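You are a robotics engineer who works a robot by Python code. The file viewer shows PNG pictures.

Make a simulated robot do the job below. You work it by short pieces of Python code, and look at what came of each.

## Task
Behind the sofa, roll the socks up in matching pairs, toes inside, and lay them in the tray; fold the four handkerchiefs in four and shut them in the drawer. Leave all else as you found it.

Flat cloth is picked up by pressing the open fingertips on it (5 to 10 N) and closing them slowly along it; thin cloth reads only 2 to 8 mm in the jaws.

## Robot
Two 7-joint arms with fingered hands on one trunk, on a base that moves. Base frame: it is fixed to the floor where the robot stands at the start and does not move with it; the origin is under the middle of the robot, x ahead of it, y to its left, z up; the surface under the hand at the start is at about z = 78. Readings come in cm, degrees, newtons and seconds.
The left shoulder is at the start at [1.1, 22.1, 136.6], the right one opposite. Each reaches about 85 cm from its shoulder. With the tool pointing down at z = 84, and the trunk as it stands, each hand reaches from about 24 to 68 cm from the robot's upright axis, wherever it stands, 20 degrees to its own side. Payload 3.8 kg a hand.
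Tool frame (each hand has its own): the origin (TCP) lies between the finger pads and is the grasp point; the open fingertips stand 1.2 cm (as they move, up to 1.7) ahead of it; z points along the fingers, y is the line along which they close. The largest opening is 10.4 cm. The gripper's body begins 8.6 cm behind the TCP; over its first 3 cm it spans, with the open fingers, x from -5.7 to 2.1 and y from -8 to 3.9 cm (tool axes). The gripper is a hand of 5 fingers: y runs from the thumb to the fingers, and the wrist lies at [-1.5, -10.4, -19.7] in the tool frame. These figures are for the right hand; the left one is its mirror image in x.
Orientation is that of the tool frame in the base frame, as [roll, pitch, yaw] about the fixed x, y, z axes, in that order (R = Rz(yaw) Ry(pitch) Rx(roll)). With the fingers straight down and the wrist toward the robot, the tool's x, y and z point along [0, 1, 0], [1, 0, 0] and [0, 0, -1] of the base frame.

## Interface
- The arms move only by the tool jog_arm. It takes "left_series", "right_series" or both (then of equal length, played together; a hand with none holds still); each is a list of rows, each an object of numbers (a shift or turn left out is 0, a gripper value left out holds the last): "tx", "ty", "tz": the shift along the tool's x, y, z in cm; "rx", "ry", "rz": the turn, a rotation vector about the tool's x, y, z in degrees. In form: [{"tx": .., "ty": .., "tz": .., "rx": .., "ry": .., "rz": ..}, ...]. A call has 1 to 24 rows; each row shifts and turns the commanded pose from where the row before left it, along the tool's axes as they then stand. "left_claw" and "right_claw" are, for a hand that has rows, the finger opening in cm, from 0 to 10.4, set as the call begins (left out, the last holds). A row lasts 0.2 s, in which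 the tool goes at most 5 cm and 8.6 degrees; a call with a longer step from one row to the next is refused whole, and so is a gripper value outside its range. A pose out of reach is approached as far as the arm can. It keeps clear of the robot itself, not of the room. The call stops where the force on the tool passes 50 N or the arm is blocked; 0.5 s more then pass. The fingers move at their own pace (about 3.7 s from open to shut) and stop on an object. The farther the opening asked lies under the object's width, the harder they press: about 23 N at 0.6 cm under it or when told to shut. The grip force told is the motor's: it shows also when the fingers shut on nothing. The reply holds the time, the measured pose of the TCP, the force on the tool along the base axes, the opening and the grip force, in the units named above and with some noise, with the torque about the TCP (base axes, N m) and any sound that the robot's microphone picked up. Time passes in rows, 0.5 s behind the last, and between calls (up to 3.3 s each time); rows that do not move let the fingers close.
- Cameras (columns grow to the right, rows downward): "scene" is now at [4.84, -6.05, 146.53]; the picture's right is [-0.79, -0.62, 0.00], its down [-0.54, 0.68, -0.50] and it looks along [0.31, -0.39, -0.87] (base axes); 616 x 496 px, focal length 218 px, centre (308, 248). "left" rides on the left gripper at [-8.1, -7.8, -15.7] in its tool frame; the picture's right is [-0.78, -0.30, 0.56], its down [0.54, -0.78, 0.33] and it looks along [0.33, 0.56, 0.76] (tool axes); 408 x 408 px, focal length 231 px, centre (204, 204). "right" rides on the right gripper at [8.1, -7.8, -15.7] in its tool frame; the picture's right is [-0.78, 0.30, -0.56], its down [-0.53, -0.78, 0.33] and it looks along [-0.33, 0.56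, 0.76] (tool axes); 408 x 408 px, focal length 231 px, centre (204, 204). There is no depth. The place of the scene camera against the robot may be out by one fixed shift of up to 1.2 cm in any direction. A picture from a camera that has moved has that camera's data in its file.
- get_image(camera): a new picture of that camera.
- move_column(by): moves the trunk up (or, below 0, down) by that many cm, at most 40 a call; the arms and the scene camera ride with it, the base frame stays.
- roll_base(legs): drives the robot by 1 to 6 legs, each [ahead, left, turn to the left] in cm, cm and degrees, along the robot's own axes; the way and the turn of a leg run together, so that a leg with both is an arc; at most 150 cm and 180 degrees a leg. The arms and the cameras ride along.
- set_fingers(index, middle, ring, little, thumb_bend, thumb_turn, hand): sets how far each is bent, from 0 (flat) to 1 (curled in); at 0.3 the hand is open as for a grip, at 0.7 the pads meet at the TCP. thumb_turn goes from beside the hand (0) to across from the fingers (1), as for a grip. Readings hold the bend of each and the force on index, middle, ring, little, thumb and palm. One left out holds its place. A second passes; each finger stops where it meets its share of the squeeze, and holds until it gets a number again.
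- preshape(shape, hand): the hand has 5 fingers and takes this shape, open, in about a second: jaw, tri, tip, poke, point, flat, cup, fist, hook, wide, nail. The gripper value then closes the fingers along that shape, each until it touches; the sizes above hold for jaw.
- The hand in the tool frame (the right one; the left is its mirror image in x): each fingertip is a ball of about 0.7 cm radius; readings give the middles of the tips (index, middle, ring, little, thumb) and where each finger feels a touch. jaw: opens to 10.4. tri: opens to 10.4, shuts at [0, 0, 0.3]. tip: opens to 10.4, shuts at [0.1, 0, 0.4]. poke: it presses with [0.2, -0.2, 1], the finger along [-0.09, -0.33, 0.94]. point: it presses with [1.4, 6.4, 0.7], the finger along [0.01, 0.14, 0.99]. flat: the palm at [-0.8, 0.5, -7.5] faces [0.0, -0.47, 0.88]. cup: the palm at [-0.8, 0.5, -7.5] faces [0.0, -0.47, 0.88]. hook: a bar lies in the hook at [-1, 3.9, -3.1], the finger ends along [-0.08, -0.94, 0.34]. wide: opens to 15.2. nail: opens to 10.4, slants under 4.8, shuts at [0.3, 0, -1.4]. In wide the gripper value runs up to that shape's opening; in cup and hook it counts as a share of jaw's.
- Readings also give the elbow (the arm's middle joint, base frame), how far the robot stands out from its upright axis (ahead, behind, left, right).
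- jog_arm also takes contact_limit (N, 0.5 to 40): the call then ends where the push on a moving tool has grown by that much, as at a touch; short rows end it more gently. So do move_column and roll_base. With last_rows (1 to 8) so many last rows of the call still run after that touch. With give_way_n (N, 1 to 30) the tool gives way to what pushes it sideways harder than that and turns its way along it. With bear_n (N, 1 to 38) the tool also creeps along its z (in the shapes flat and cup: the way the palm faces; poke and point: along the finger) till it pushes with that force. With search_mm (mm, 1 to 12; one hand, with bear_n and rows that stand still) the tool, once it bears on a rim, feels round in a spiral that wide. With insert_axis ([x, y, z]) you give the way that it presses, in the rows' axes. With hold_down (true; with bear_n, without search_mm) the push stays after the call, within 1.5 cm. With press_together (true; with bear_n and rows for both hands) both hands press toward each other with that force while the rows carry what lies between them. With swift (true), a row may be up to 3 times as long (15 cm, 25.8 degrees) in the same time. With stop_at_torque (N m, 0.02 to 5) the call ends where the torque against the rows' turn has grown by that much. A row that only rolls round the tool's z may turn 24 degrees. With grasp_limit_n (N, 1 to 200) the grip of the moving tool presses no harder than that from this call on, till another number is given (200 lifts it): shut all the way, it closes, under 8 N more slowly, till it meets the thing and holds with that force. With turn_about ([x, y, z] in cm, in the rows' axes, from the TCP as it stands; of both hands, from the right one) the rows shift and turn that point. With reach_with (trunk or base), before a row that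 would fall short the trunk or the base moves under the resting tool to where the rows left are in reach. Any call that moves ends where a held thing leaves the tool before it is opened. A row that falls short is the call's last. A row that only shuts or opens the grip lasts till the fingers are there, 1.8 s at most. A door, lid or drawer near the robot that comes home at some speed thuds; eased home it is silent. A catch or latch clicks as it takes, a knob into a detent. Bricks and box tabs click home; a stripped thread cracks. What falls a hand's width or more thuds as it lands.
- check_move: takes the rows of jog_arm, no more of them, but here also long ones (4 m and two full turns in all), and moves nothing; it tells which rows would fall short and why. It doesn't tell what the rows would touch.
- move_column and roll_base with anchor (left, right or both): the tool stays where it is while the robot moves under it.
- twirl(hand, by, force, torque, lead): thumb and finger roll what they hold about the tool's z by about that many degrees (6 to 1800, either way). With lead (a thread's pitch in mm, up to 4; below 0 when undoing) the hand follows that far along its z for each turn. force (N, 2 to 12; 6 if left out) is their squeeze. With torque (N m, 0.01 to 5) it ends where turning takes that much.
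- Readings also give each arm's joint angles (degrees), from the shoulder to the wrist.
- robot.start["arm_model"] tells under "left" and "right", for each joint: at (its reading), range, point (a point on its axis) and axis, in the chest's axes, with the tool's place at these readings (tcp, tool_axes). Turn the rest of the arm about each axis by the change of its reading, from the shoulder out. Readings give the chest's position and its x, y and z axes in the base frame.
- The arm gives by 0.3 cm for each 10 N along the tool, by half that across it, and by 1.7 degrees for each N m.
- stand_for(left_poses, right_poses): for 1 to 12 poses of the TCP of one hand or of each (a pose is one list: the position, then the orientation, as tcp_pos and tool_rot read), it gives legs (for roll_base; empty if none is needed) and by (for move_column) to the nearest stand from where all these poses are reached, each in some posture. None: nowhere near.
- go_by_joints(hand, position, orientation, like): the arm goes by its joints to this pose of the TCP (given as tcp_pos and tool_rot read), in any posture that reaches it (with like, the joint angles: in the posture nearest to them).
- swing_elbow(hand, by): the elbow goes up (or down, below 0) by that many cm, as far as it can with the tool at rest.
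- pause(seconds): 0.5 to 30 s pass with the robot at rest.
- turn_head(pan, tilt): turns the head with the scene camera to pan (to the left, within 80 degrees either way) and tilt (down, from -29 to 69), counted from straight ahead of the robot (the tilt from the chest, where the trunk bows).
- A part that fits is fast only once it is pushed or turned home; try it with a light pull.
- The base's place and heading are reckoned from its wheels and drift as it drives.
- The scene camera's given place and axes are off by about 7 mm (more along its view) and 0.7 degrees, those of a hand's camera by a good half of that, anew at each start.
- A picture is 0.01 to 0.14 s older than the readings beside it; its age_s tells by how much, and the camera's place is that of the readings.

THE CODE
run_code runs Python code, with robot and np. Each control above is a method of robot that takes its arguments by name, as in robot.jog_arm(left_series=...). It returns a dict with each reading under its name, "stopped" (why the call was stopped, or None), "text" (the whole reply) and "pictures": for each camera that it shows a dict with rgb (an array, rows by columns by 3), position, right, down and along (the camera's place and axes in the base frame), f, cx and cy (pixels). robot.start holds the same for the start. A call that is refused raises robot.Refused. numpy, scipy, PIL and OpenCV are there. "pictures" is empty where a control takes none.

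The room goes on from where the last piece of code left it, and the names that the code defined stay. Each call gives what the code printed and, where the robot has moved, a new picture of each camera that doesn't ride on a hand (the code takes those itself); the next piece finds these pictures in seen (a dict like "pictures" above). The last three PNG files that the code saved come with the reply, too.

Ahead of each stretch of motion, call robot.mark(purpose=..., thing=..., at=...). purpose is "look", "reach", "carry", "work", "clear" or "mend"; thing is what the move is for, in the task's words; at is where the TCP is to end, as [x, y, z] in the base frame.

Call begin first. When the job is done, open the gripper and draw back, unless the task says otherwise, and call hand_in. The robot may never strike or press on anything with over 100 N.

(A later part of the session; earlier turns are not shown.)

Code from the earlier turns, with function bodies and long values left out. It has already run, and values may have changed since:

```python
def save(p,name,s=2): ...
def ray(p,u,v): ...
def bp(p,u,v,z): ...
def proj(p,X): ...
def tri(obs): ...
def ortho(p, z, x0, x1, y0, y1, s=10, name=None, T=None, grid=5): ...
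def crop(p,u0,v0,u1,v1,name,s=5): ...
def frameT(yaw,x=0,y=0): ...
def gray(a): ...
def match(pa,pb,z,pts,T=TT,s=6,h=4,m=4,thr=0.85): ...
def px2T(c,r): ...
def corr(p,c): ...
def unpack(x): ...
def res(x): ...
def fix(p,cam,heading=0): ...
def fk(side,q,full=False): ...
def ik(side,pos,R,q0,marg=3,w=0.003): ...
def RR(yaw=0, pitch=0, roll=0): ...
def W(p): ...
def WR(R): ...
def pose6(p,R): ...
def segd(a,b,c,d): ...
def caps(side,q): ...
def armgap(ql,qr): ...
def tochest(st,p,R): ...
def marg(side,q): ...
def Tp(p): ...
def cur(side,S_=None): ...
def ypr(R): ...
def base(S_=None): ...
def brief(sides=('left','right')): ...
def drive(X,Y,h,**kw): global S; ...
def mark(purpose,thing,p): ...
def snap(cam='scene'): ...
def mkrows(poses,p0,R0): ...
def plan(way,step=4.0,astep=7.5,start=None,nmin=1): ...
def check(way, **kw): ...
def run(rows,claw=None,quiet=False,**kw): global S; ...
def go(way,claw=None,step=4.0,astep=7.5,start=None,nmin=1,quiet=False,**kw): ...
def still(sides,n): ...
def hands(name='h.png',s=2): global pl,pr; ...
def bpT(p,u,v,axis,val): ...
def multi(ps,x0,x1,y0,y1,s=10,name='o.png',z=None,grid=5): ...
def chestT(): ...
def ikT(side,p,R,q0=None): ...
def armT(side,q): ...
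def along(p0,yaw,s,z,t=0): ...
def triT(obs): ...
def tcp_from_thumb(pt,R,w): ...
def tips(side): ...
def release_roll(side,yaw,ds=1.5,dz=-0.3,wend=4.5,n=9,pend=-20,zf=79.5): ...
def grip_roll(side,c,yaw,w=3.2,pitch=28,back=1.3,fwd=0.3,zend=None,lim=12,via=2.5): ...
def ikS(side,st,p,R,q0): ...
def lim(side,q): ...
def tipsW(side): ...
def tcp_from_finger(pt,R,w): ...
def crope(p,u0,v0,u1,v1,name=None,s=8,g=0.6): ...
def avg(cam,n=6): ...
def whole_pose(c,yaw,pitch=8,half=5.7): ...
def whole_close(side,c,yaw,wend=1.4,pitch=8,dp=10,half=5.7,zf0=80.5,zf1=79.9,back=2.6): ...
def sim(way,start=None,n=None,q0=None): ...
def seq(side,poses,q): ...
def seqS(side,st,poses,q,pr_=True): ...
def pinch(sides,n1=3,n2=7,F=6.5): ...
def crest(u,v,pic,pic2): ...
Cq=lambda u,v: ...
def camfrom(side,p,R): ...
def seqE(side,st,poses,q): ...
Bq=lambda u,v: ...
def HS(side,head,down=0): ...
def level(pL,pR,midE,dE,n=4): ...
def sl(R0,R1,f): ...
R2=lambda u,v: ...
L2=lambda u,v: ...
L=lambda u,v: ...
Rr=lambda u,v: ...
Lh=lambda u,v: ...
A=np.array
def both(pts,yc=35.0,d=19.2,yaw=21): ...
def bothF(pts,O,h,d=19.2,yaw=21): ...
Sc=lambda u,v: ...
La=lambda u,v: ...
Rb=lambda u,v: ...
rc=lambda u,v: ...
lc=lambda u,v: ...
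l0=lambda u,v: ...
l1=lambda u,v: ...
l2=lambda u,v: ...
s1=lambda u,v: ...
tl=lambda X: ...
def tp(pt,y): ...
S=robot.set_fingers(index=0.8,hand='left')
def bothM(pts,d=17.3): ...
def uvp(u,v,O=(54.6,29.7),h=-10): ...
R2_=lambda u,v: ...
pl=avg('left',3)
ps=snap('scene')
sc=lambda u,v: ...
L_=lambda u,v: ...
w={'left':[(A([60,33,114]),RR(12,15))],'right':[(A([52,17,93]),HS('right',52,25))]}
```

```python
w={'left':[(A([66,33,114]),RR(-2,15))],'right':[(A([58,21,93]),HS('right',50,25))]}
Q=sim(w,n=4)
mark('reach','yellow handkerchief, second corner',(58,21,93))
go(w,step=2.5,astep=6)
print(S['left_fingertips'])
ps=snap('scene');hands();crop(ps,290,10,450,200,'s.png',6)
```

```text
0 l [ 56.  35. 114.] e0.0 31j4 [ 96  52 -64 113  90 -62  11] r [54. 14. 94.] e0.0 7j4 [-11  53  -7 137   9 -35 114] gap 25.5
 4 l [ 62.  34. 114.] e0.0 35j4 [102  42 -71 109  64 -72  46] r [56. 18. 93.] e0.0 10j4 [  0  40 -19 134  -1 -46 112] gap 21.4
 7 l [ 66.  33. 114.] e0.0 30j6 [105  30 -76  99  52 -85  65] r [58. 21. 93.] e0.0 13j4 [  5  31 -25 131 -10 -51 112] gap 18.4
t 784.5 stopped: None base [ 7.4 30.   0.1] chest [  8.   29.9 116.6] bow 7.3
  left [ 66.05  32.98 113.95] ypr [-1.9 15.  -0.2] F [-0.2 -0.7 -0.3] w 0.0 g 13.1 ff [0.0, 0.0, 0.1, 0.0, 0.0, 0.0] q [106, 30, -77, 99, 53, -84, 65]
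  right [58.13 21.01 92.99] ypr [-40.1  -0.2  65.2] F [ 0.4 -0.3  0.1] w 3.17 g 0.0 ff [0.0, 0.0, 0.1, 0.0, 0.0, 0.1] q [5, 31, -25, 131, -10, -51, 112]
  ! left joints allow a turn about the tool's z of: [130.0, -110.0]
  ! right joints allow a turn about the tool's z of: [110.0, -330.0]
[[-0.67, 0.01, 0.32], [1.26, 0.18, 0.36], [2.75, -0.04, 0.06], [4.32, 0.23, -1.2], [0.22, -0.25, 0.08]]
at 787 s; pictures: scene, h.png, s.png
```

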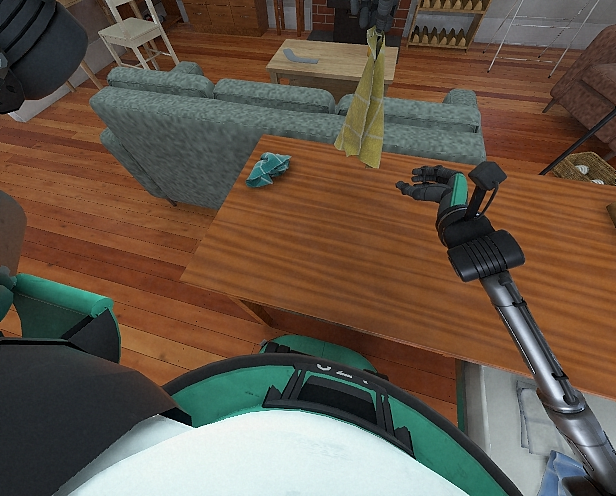

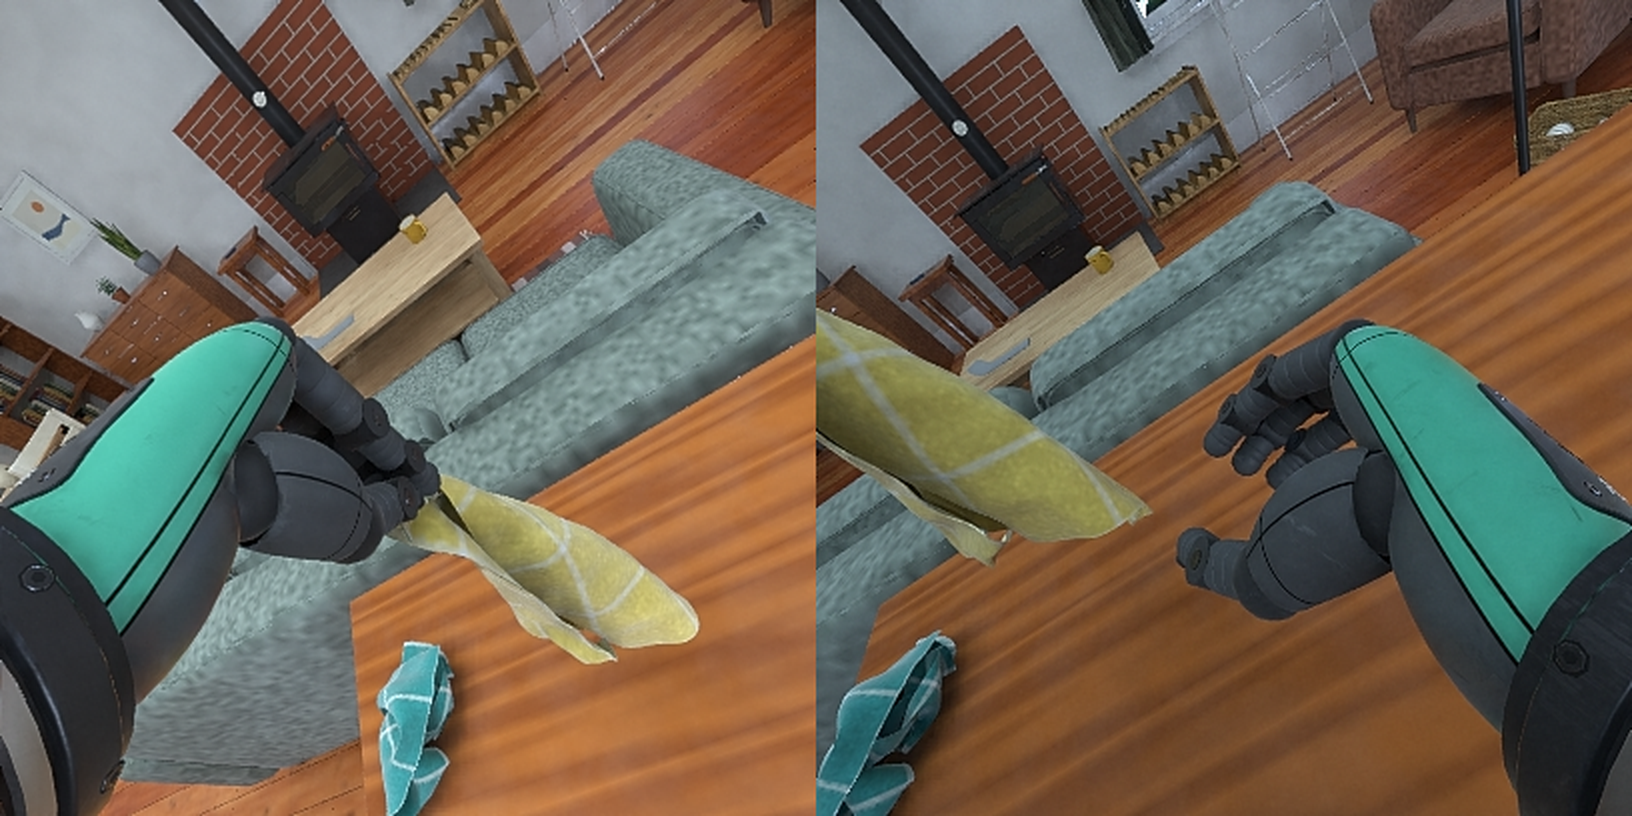

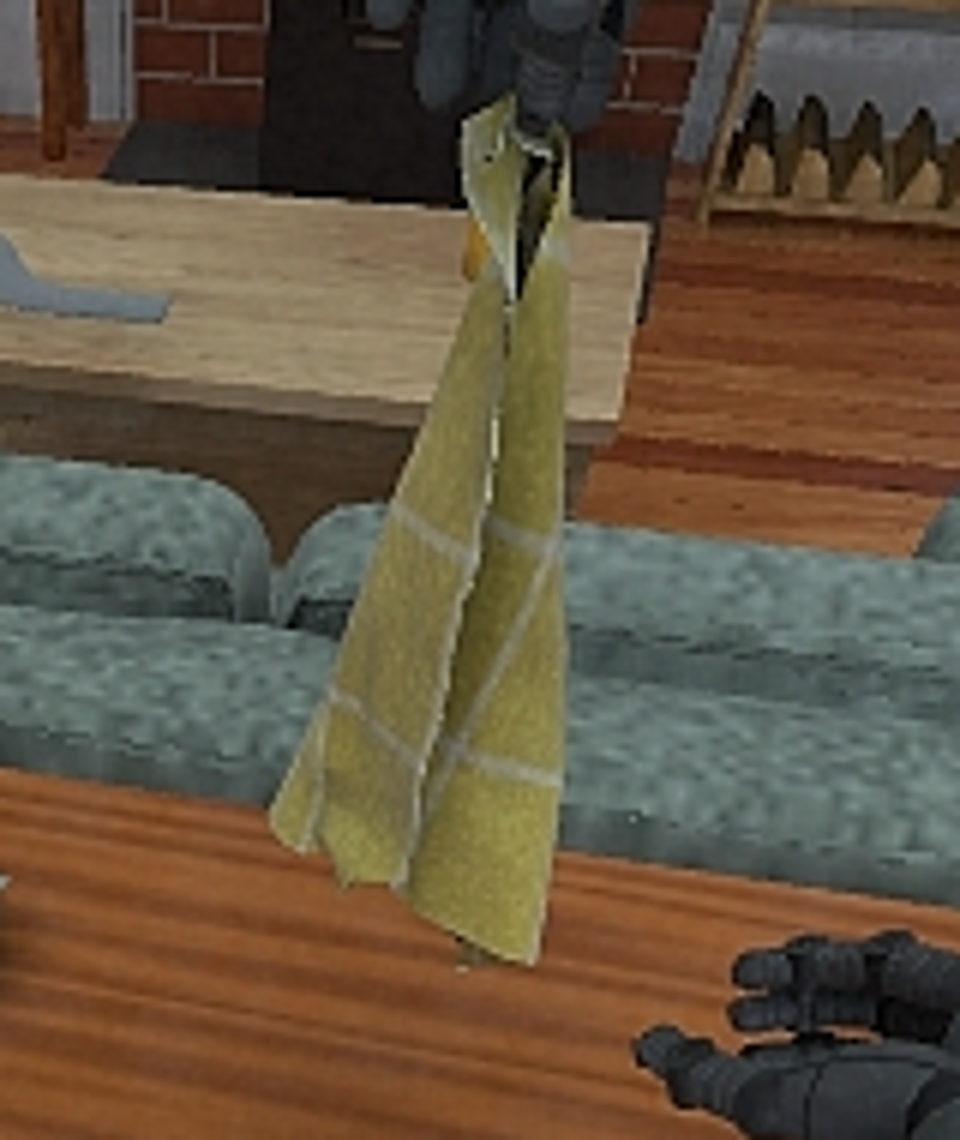

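```python
ps=snap('scene');pl=snap('left');pr=snap('right')
crop(ps,325,105,395,180,'s.png',13);crop(pl,240,260,360,345,'l.png',9);crop(pr,20,200,180,300,'r.png',7)
```

```text
at 789 s; pictures: s.png, l.png, r.png
```

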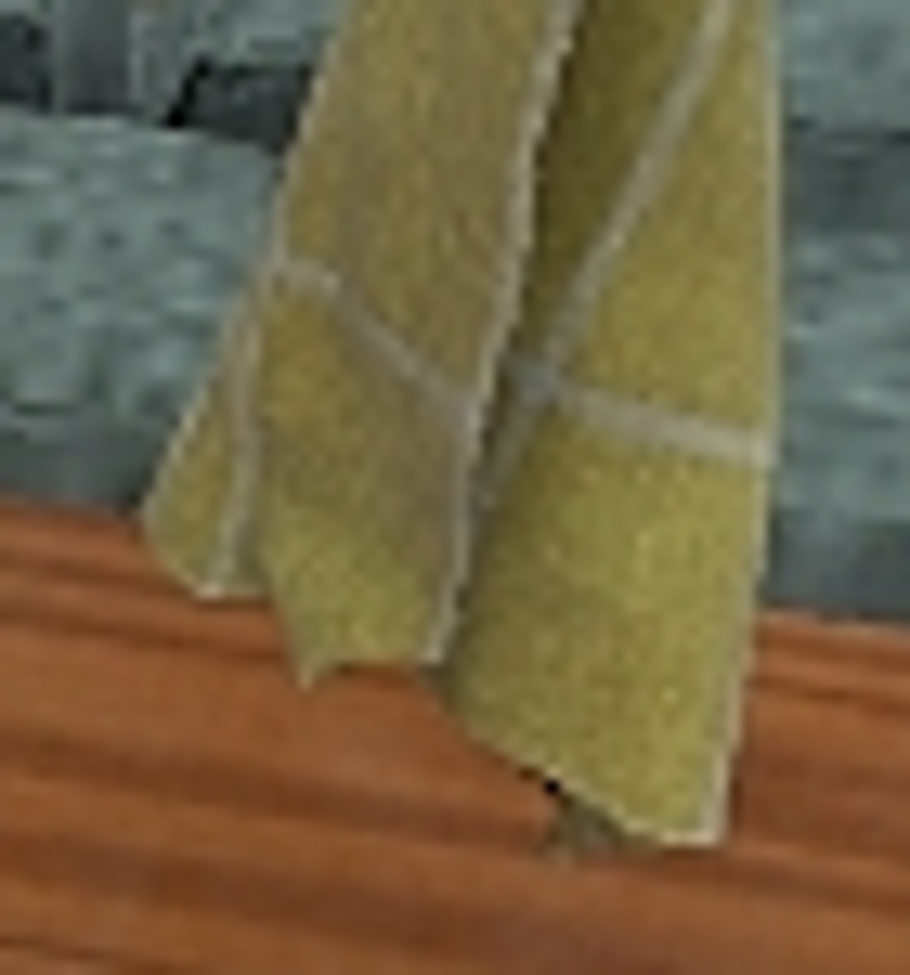

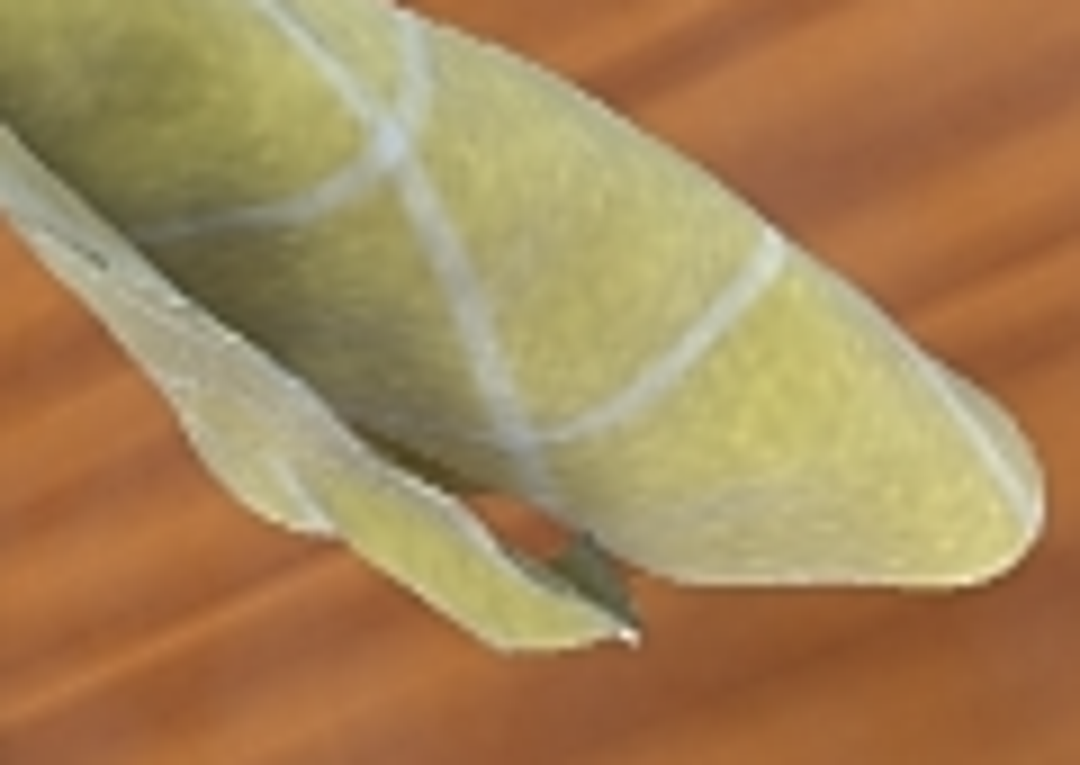

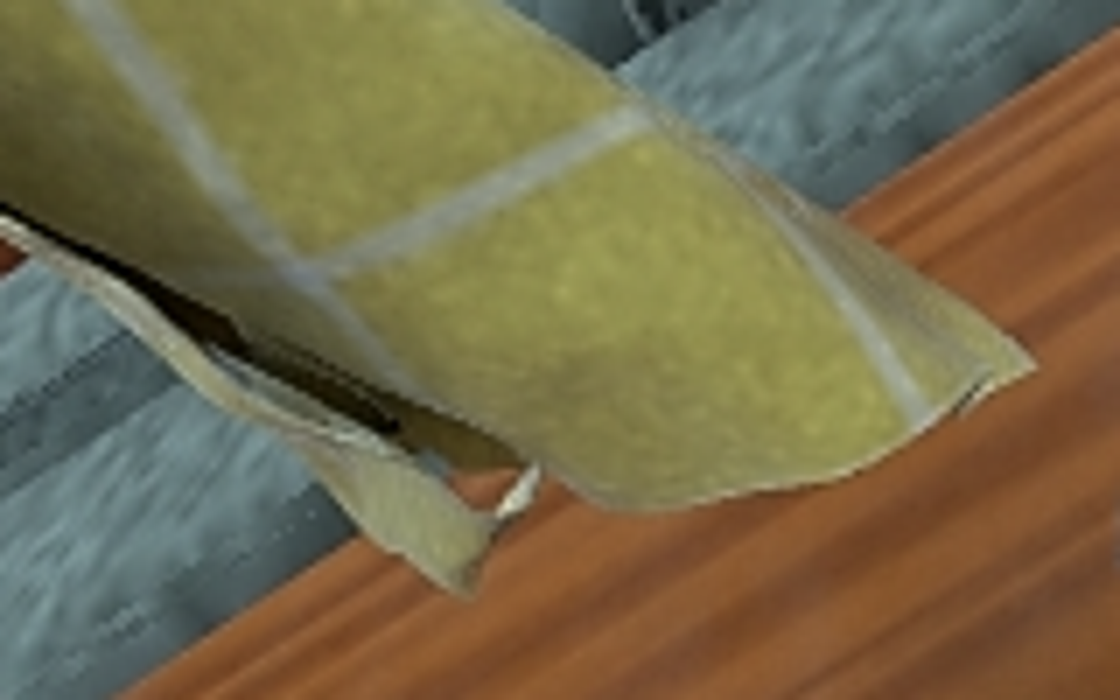

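```python
sc=lambda u,v:(ps,325+u/13,105+v/13);lc=lambda u,v:(pl,240+u/9,260+v/9);rc=lambda u,v:(pr,20+u/7,200+v/7)
print('tip',triT([sc(433,660),lc(632,638)]),triT([sc(433,660),rc(538,466)]),triT([sc(433,660),rc(470,596)]))
print('bot',triT([sc(308,685),lc(505,648)]),triT([sc(308,685),rc(470,596)]))
print('hem18',triT([sc(472,420),lc(300,385)]),triT([sc(472,420),rc(240,410)]))
print('l6 end',triT([sc(215,595),lc(330,530)]))
print('cross',triT([sc(530,385),lc(522,435),rc(308,272)]))
print('ridge18',triT([sc(765,455),lc(775,245),rc(640,115)]))
print('ridge end',triT([sc(712,840),lc(1030,520),rc(920,420)]))
print('lobe bot',triT([sc(470,735),lc(680,580),rc(640,510)]))
print('D',triT([sc(560,850),lc(635,620)]))
print(Tp(pr['position']).round(1))
```

```text
tip (array([62.91, 32.78, 92.75]), np.float64(0.7)) (array([64.98, 32.87, 91.69]), np.float64(3.2)) (array([62.25, 32.85, 93.17]), np.float64(0.8))
bot (array([63.87, 34.93, 91.1 ]), np.float64(0.4)) (array([64.43, 35.01, 90.96]), np.float64(1.7))
hem18 (array([66.5 , 33.98, 95.36]), np.float64(7.7)) (array([63.45, 33.03, 96.88]), np.float64(0.2))
l6 end (array([66.61, 37.05, 90.53]), np.float64(0.7))
cross (array([64.56, 31.97, 97.06]), np.float64(4.0))
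ridge18 (array([65.97, 27.93, 95.41]), np.float64(3.8))
ridge end (array([63.14, 27.33, 89.92]), np.float64(2.2))
lobe bot (array([63.97, 31.95, 90.78]), np.float64(3.1))
D (array([63.26, 31.5 , 89.78]), np.float64(13.7))
[ 45.4  17.6 106.9]
at 789 s; pictures: none, as the robot has not moved
```

```python
Hh=HS('right',74,20);t=A([63.5,33.7,93.3])
w={'right':[(t-8*Hh[:,2]+A([-0.6,0,-0.8]),HS('right',70,22)),(t-2.6*Hh[:,2],Hh)]}
Q=sim(w,n=3)
mark('reach','yellow handkerchief, second corner',t)
go(w,claw={'right':2.7},step=1.6,astep=5)
print(S['left_fingertips'],tips('right').round(1))
ps=snap('scene');pl=snap('left');pr=snap('right')
crop(ps,325,105,415,190,'s.png',11);crop(pl,240,240,380,355,'l.png',8);crop(pr,90,170,260,320,'r.png',7)
```

```text
0 r [59. 22. 94.] e0.0 15j4 [  9  35 -26 129   0 -48 109] gap 17.2
 3 r [62. 28. 95.] e0.0 27j4 [ 26  36 -36 117  20 -36  99] gap 15.1
 4 r [63. 31. 94.] e0.0 33j4 [ 29  32 -39 111  21 -33  97] gap 13.5
t 791.0 stopped: None base [ 7.4 30.   0.1] chest [  8.   29.9 116.6] bow 7.2
  right [62.83 31.39 94.09] ypr [-15.9   0.3  69.8] F [ 0.6 -0.3  0. ] w 2.83 g 0.0 ff [0.0, 0.0, 0.1, 0.0, 0.0, 0.0] q [29, 32, -39, 111, 20, -33, 96]
  ! right joints allow a turn about the tool's z of: [140.0, -340.0]
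[[-0.67, 0.01, 0.32], [1.26, 0.18, 0.36], [2.75, -0.04, 0.06], [4.32, 0.23, -1.2], [0.22, -0.25, 0.08]] [[65.  31.5 94.5]
 [64.8 30.8 92.9]
 [64.6 29.9 91.5]
 [64.4 28.2 90.5]
 [60.9 32.2 94. ]]
at 792 s; pictures: scene, s.png, l.png, r.png
```

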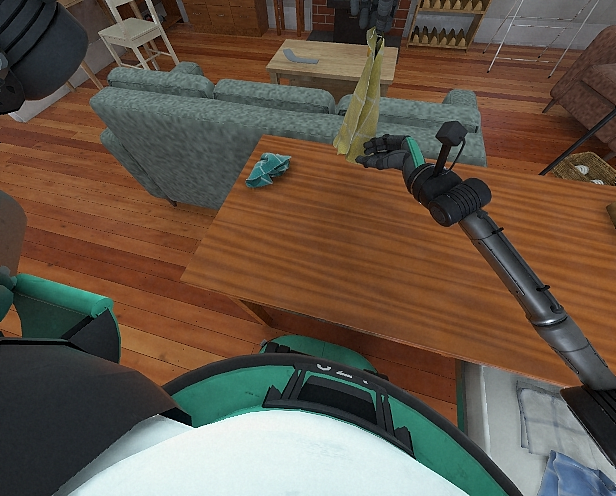

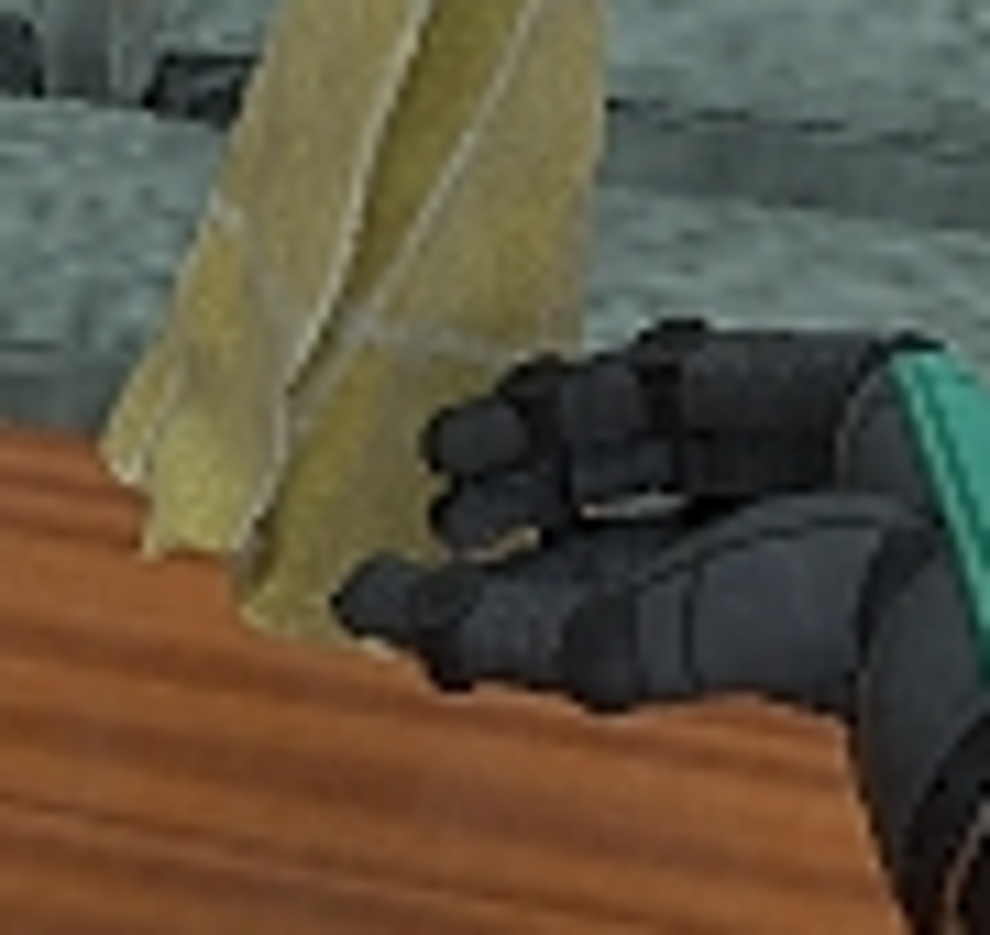

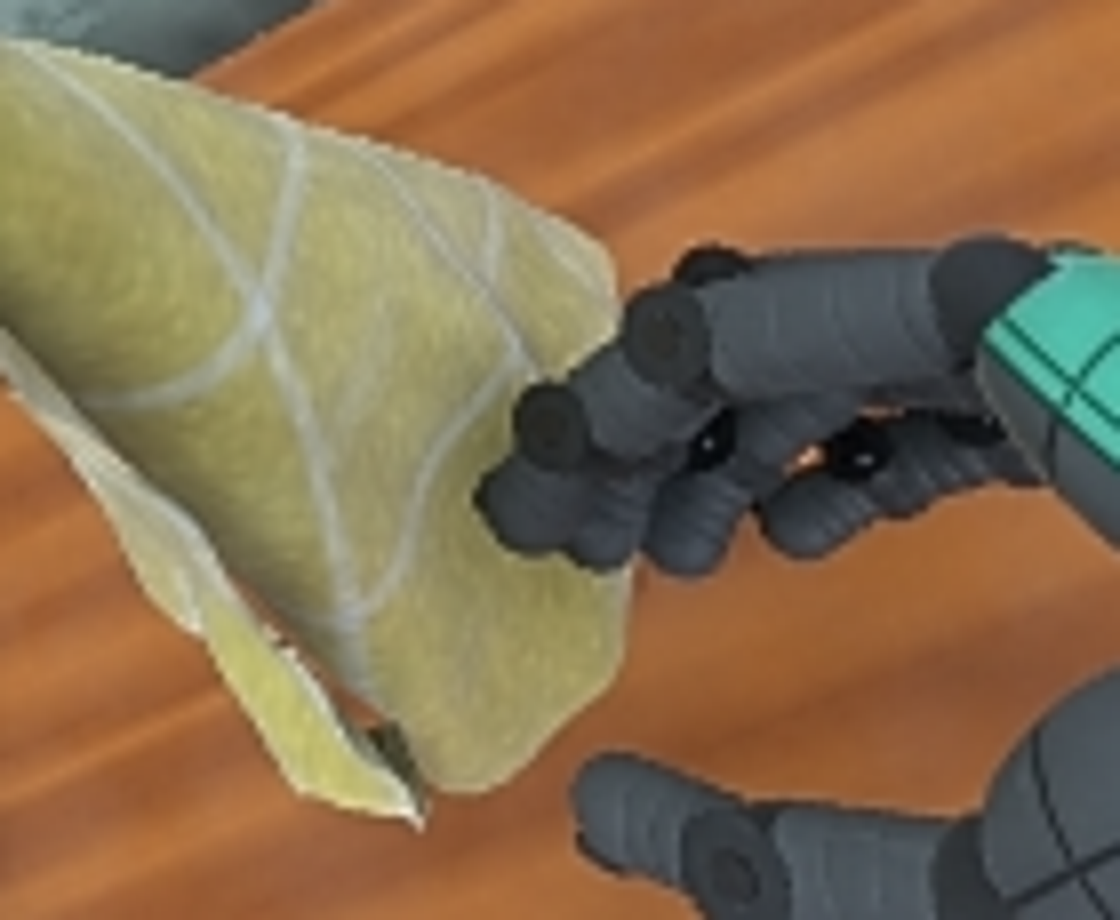

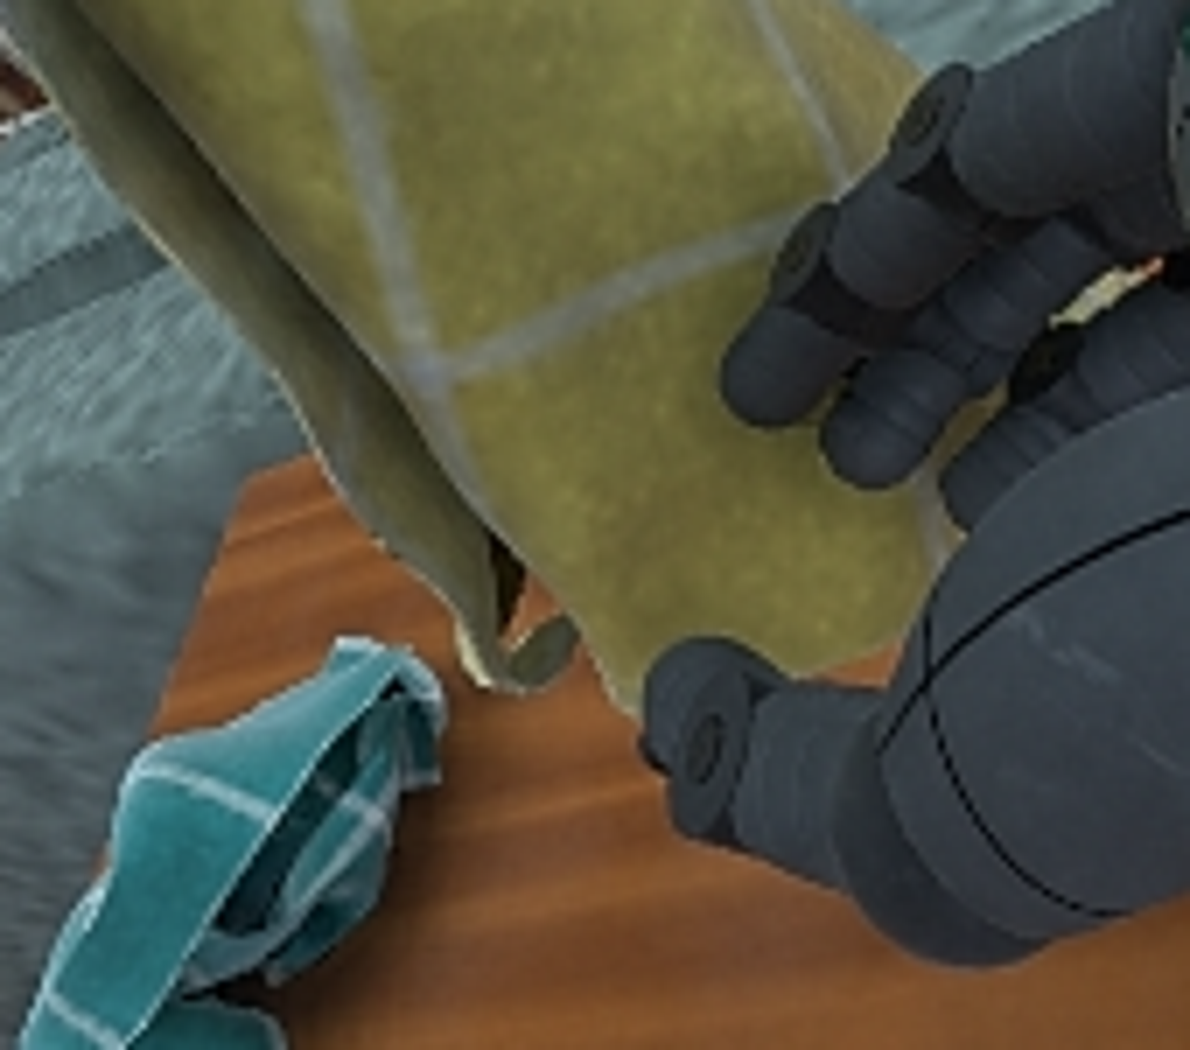

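```python
sc=lambda u,v:(ps,325+u/11,105+v/11);lc=lambda u,v:(pl,240+u/8,240+v/8);rc=lambda u,v:(pr,90+u/7,170+v/7)
print('bend',triT([sc(237,548),lc(420,828),rc(492,688)]))
print('tip',triT([lc(385,725),rc(572,622)]),triT([sc(255,590),rc(572,622)]))
print('bot',triT([sc(150,555),lc(298,793)]),triT([lc(298,793),rc(460,625)]))
print('hem18',triT([sc(288,395),rc(335,480)]))
print('cross',triT([sc(355,322),lc(350,612),rc(432,375)]))
print('cross12',triT([lc(515,358),rc(830,200)]))
print('lobe bot',triT([sc(255,622),lc(455,792),rc(620,705)]))
print('ridge end',triT([sc(380,655),lc(625,655),rc(935,560)]))
```

```text
bend (array([62.05, 35.42, 93.68]), np.float64(3.3))
tip (array([63.75, 35.41, 92.87]), np.float64(1.2)) (array([63.15, 35.2 , 92.4 ]), np.float64(6.4))
bot (array([63.81, 37.51, 91.51]), np.float64(1.0)) (array([63.35, 36.81, 93.69]), np.float64(1.3))
hem18 (array([62.48, 34.99, 97.14]), np.float64(5.6))
cross (array([64.03, 33.97, 97.3 ]), np.float64(2.0))
cross12 (array([67.28, 30.24, 95.07]), np.float64(0.5))
lobe bot (array([62.8 , 35.08, 91.51]), np.float64(3.8))
ridge end (array([64.86, 31.93, 89.28]), np.float64(7.2))
at 792 s; pictures: none, as the robot has not moved
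```

```python
Hh=HS('right',60,35);ix=A([0.55,2.0,0.4])
def atI(p,R): return (A(p)-R@ix,R)
w={'right':[atI((63.7,33.5,95.5),Hh)]}
Q=sim(w,n=3)
go(w,step=1.0,astep=5)
print(S['left_fingertips'],tips('right').round(1))
ps=snap('scene');pl=snap('left');pr=snap('right')
crop(ps,325,105,415,190,'s.png',11);crop(pl,240,240,380,355,'l.png',8);crop(pr,90,170,260,320,'r.png',7)
```

```text
0 r [62. 32. 94.] e0.0 30j4 [ 29  27 -39 114  11 -45 100] gap 11.6
 2 r [62. 34. 95.] e0.0 27j4 [ 33  18 -43 117  -2 -68 103] gap 8.0
t 793.4 stopped: None base [ 7.4 30.   0.1] chest [  7.9  29.9 116.6] bow 7.2
  right [61.56 33.97 95.42] ypr [-30.3  -0.2  55.1] F [ 0.3 -0.4 -0.3] w 2.83 g 0.1 ff [0.0, 0.1, 0.0, 0.0, 0.0, 0.0] q [32, 18, -43, 117, -2, -68, 103]
  ! right joints allow a turn about the tool's z of: [80.0, -360.0]
[[-0.67, 0.01, 0.32], [1.26, 0.18, 0.36], [2.75, -0.04, 0.06], [4.32, 0.23, -1.2], [0.22, -0.25, 0.08]] [[63.7 33.6 95.6]
 [63.1 32.7 94.2]
 [62.6 31.6 93.2]
 [61.9 29.8 92.6]
 [59.9 35.2 95.2]]
at 794 s; pictures: scene, s.png, l.png, r.png
```

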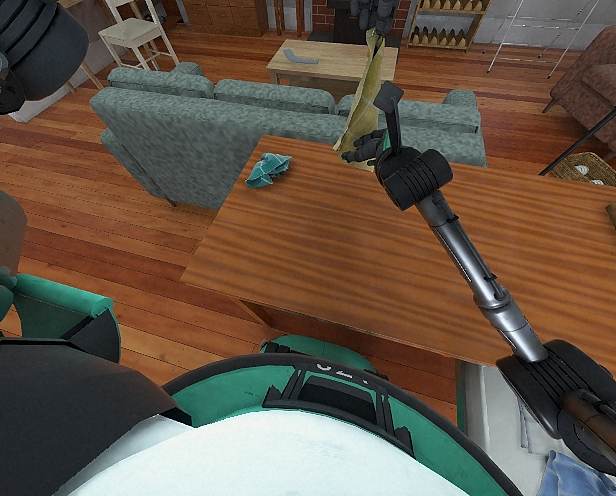

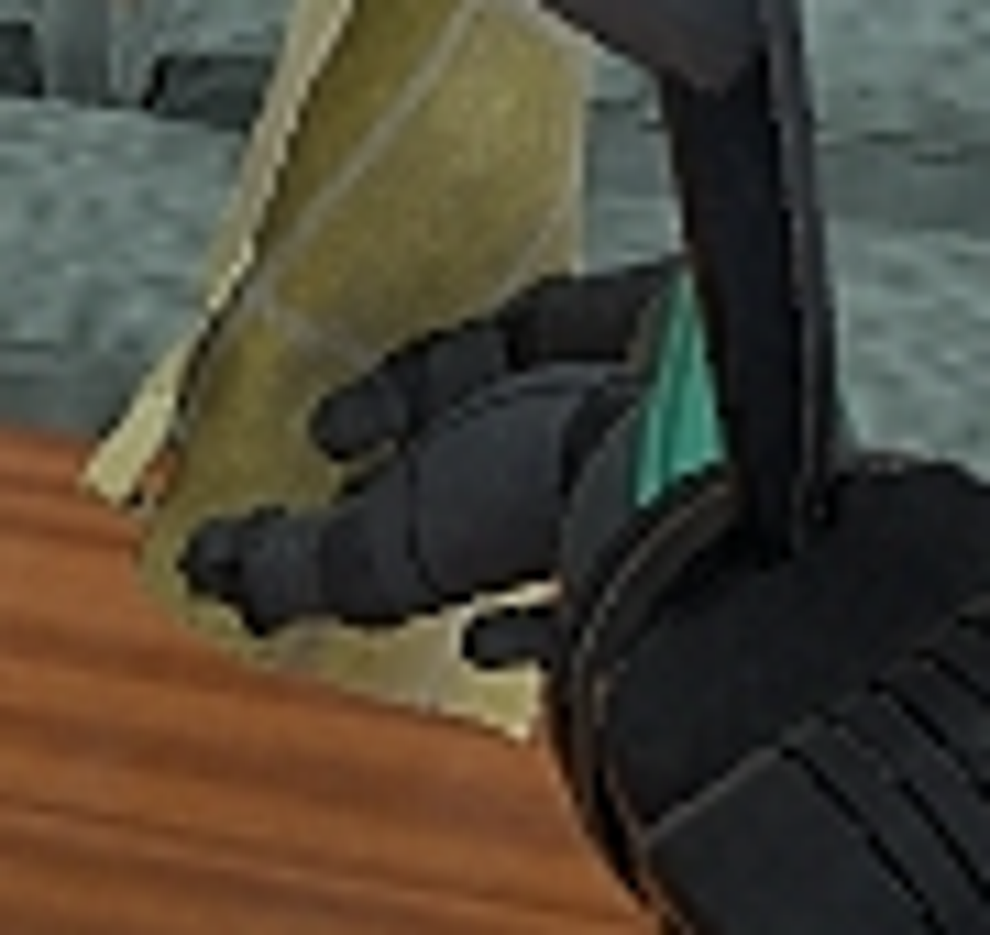

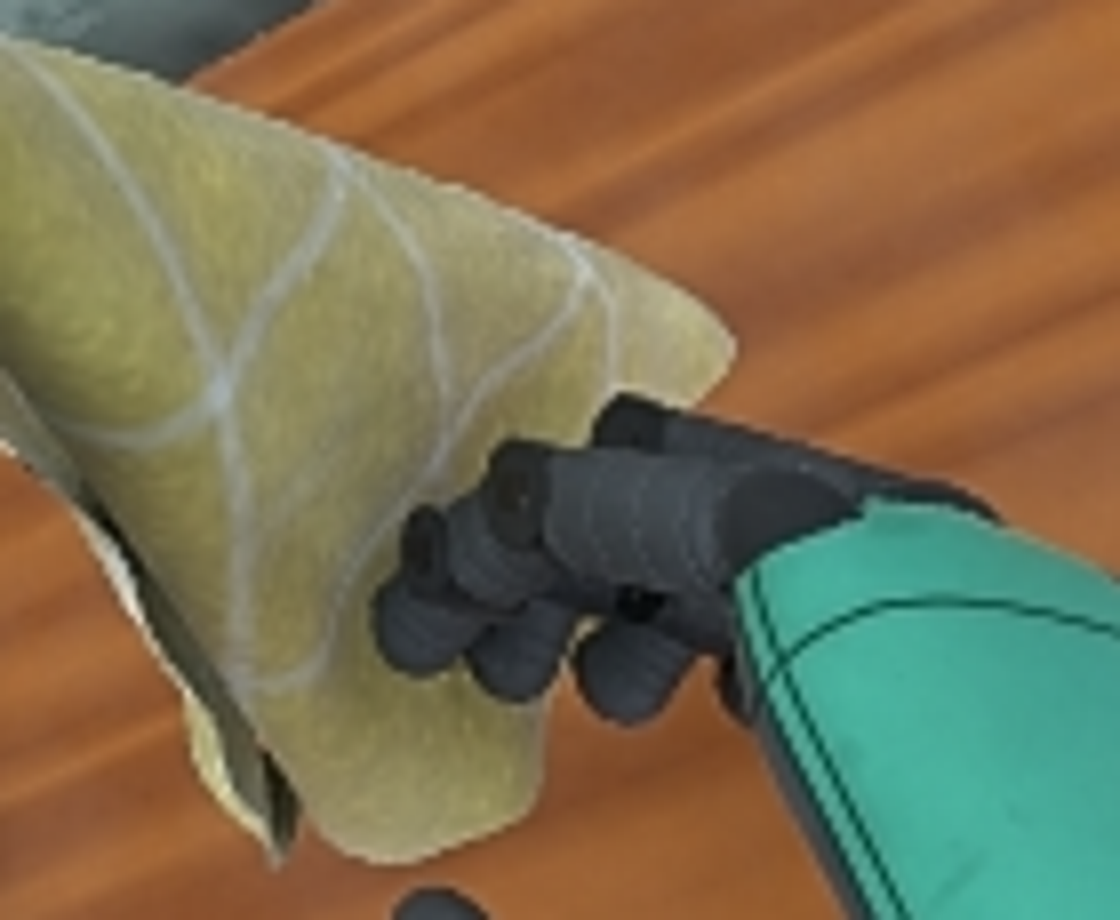

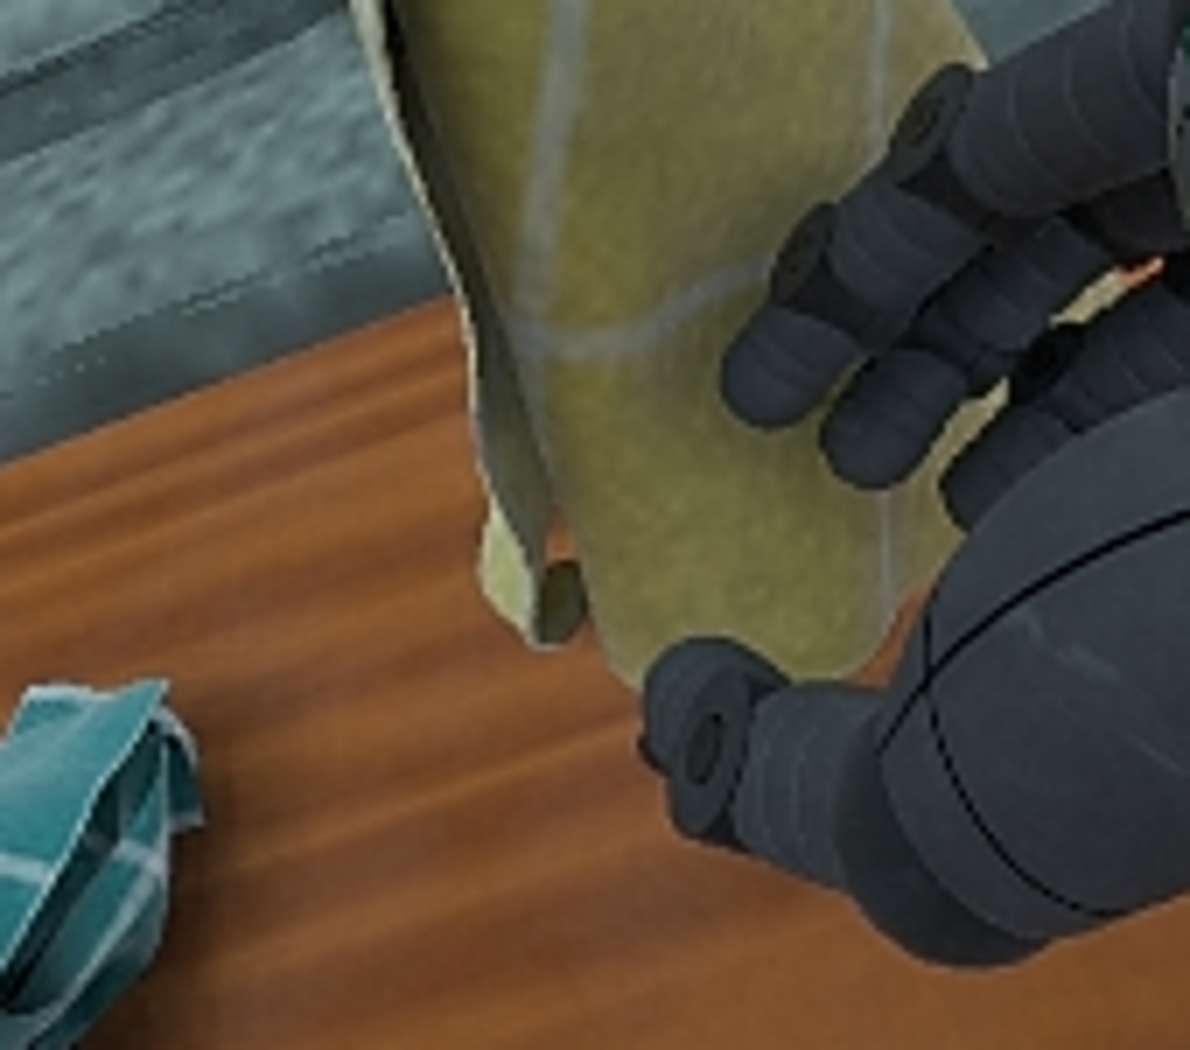

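```python
w={'right':[(A([59,31,96]),HS('right',52,28)),(A([57.5,26,98]),HS('right',32,12))],'left':[(A([66,32.6,114]),RR(1,15)),(A([67,31,114]),RR(16,17))]}
Q=sim(w,n=2)
go(w,step=2,astep=6)
print(S['left_fingertips'],tips('right').round(1))
ps=snap('scene');hands()
crop(ps,325,40,435,190,'s.png',7)
```

```text
0 r [60. 32. 96.] e0.0 21j4 [ 25  20 -42 123 -11 -67 110] l [ 66.  33. 114.] e0.0 29j6 [106  28 -78  98  52 -86  67] gap 10.7
 2 r [58. 28. 97.] e0.0 16j4 [ 16  20 -42 128 -29 -66 123] l [ 66.  32. 114.] e0.0 23j6 [108  24 -79  95  49 -92  74] gap 13.8
 4 r [58. 26. 98.] e0.0 16j4 [ 10  17 -43 128 -48 -66 137] l [ 67.  31. 114.] e0.0 18j6 [109  17 -81  90  47 -97  80] gap 14.9
 4 r [58. 26. 98.] e0.0 16j4 [ 10  17 -43 128 -48 -66 137] l [ 67.  31. 114.] e0.0 18j6 [109  17 -81  90  47 -97  80] gap 14.9
t 795.8 stopped: None base [ 7.4 30.   0.1] chest [  8.   29.9 116.5] bow 7.3
  right [57.52 25.89 97.99] ypr [-57.7   0.1  78.3] F [ 0.4 -0.3  0.5] w 2.83 g 0.1 ff [0.0, 0.0, 0.0, 0.0, 0.0, 0.0] q [10, 17, -42, 128, -48, -66, 136]
  left [ 67.    30.94 113.91] ypr [16.2 17.1  0.2] F [ 0.2 -0.5 -0.3] w 0.0 g 12.6 ff [0.0, 0.1, 0.0, 0.0, 0.0, 0.1] q [110, 17, -82, 90, 47, -97, 81]
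  ! left joints allow a turn about the tool's z of: [140.0, -80.0]
  ! right joints allow a turn about the tool's z of: [60.0, -220.0]
[[-0.67, 0.01, 0.32], [1.23, 0.19, 0.57], [2.75, -0.04, 0.06], [4.32, 0.23, -1.2], [0.22, -0.25, 0.08]] [[59.1 24.5 98.5]
 [58.7 24.3 96.8]
 [58.2 23.9 95.3]
 [57.  22.8 94.1]
 [56.6 27.8 97.9]]
at 798 s; pictures: scene, h.png, s.png
```

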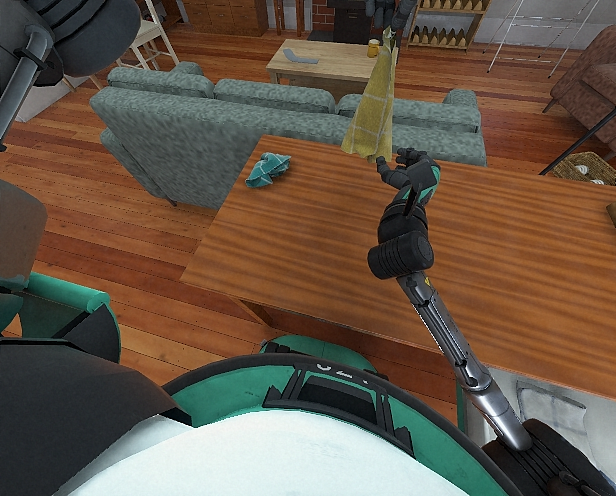

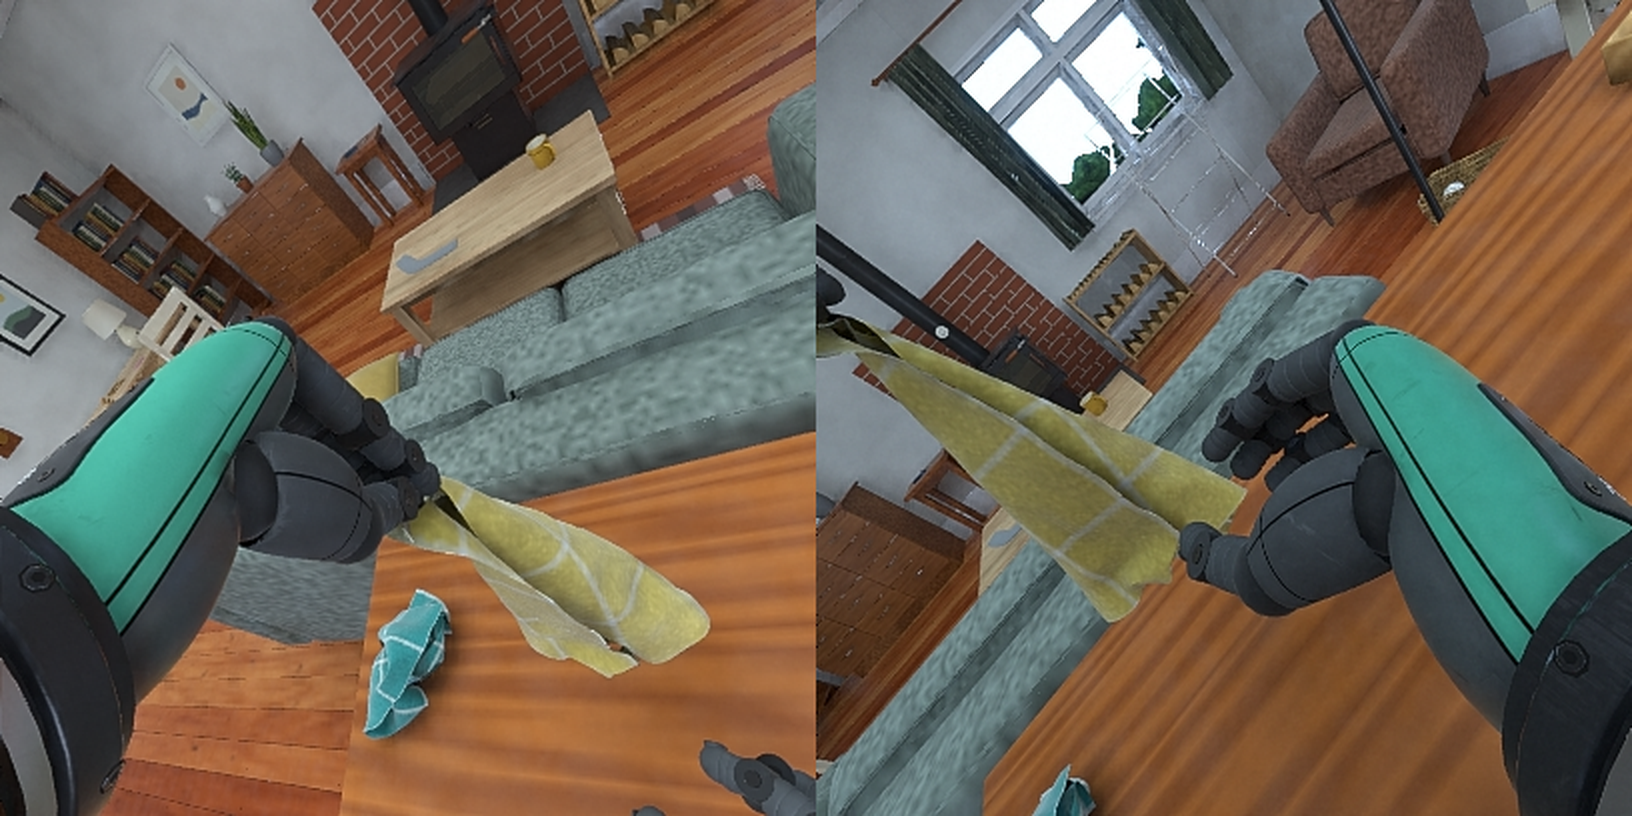

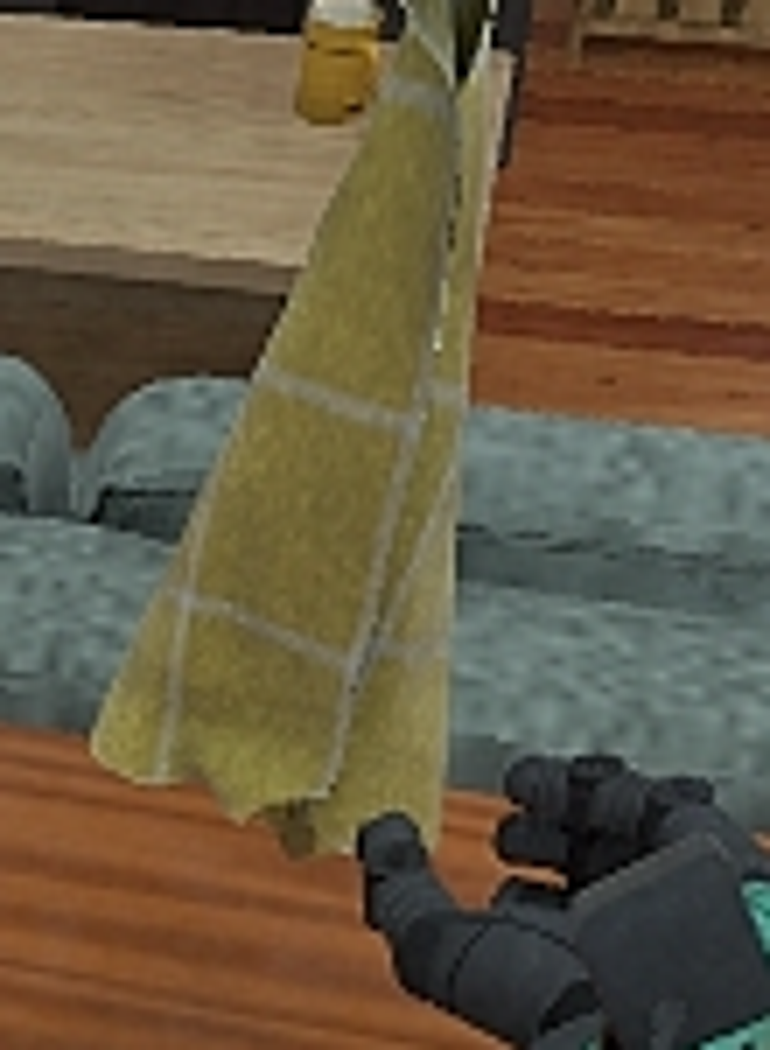

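```python
ps=snap('scene');pl=snap('left');pr=snap('right')
crop(ps,335,95,405,175,'s.png',13);crop(pl,240,250,365,350,'l.png',9);crop(pr,80,190,230,320,'r.png',8)
```

```text
at 800 s; pictures: s.png, l.png, r.png
```

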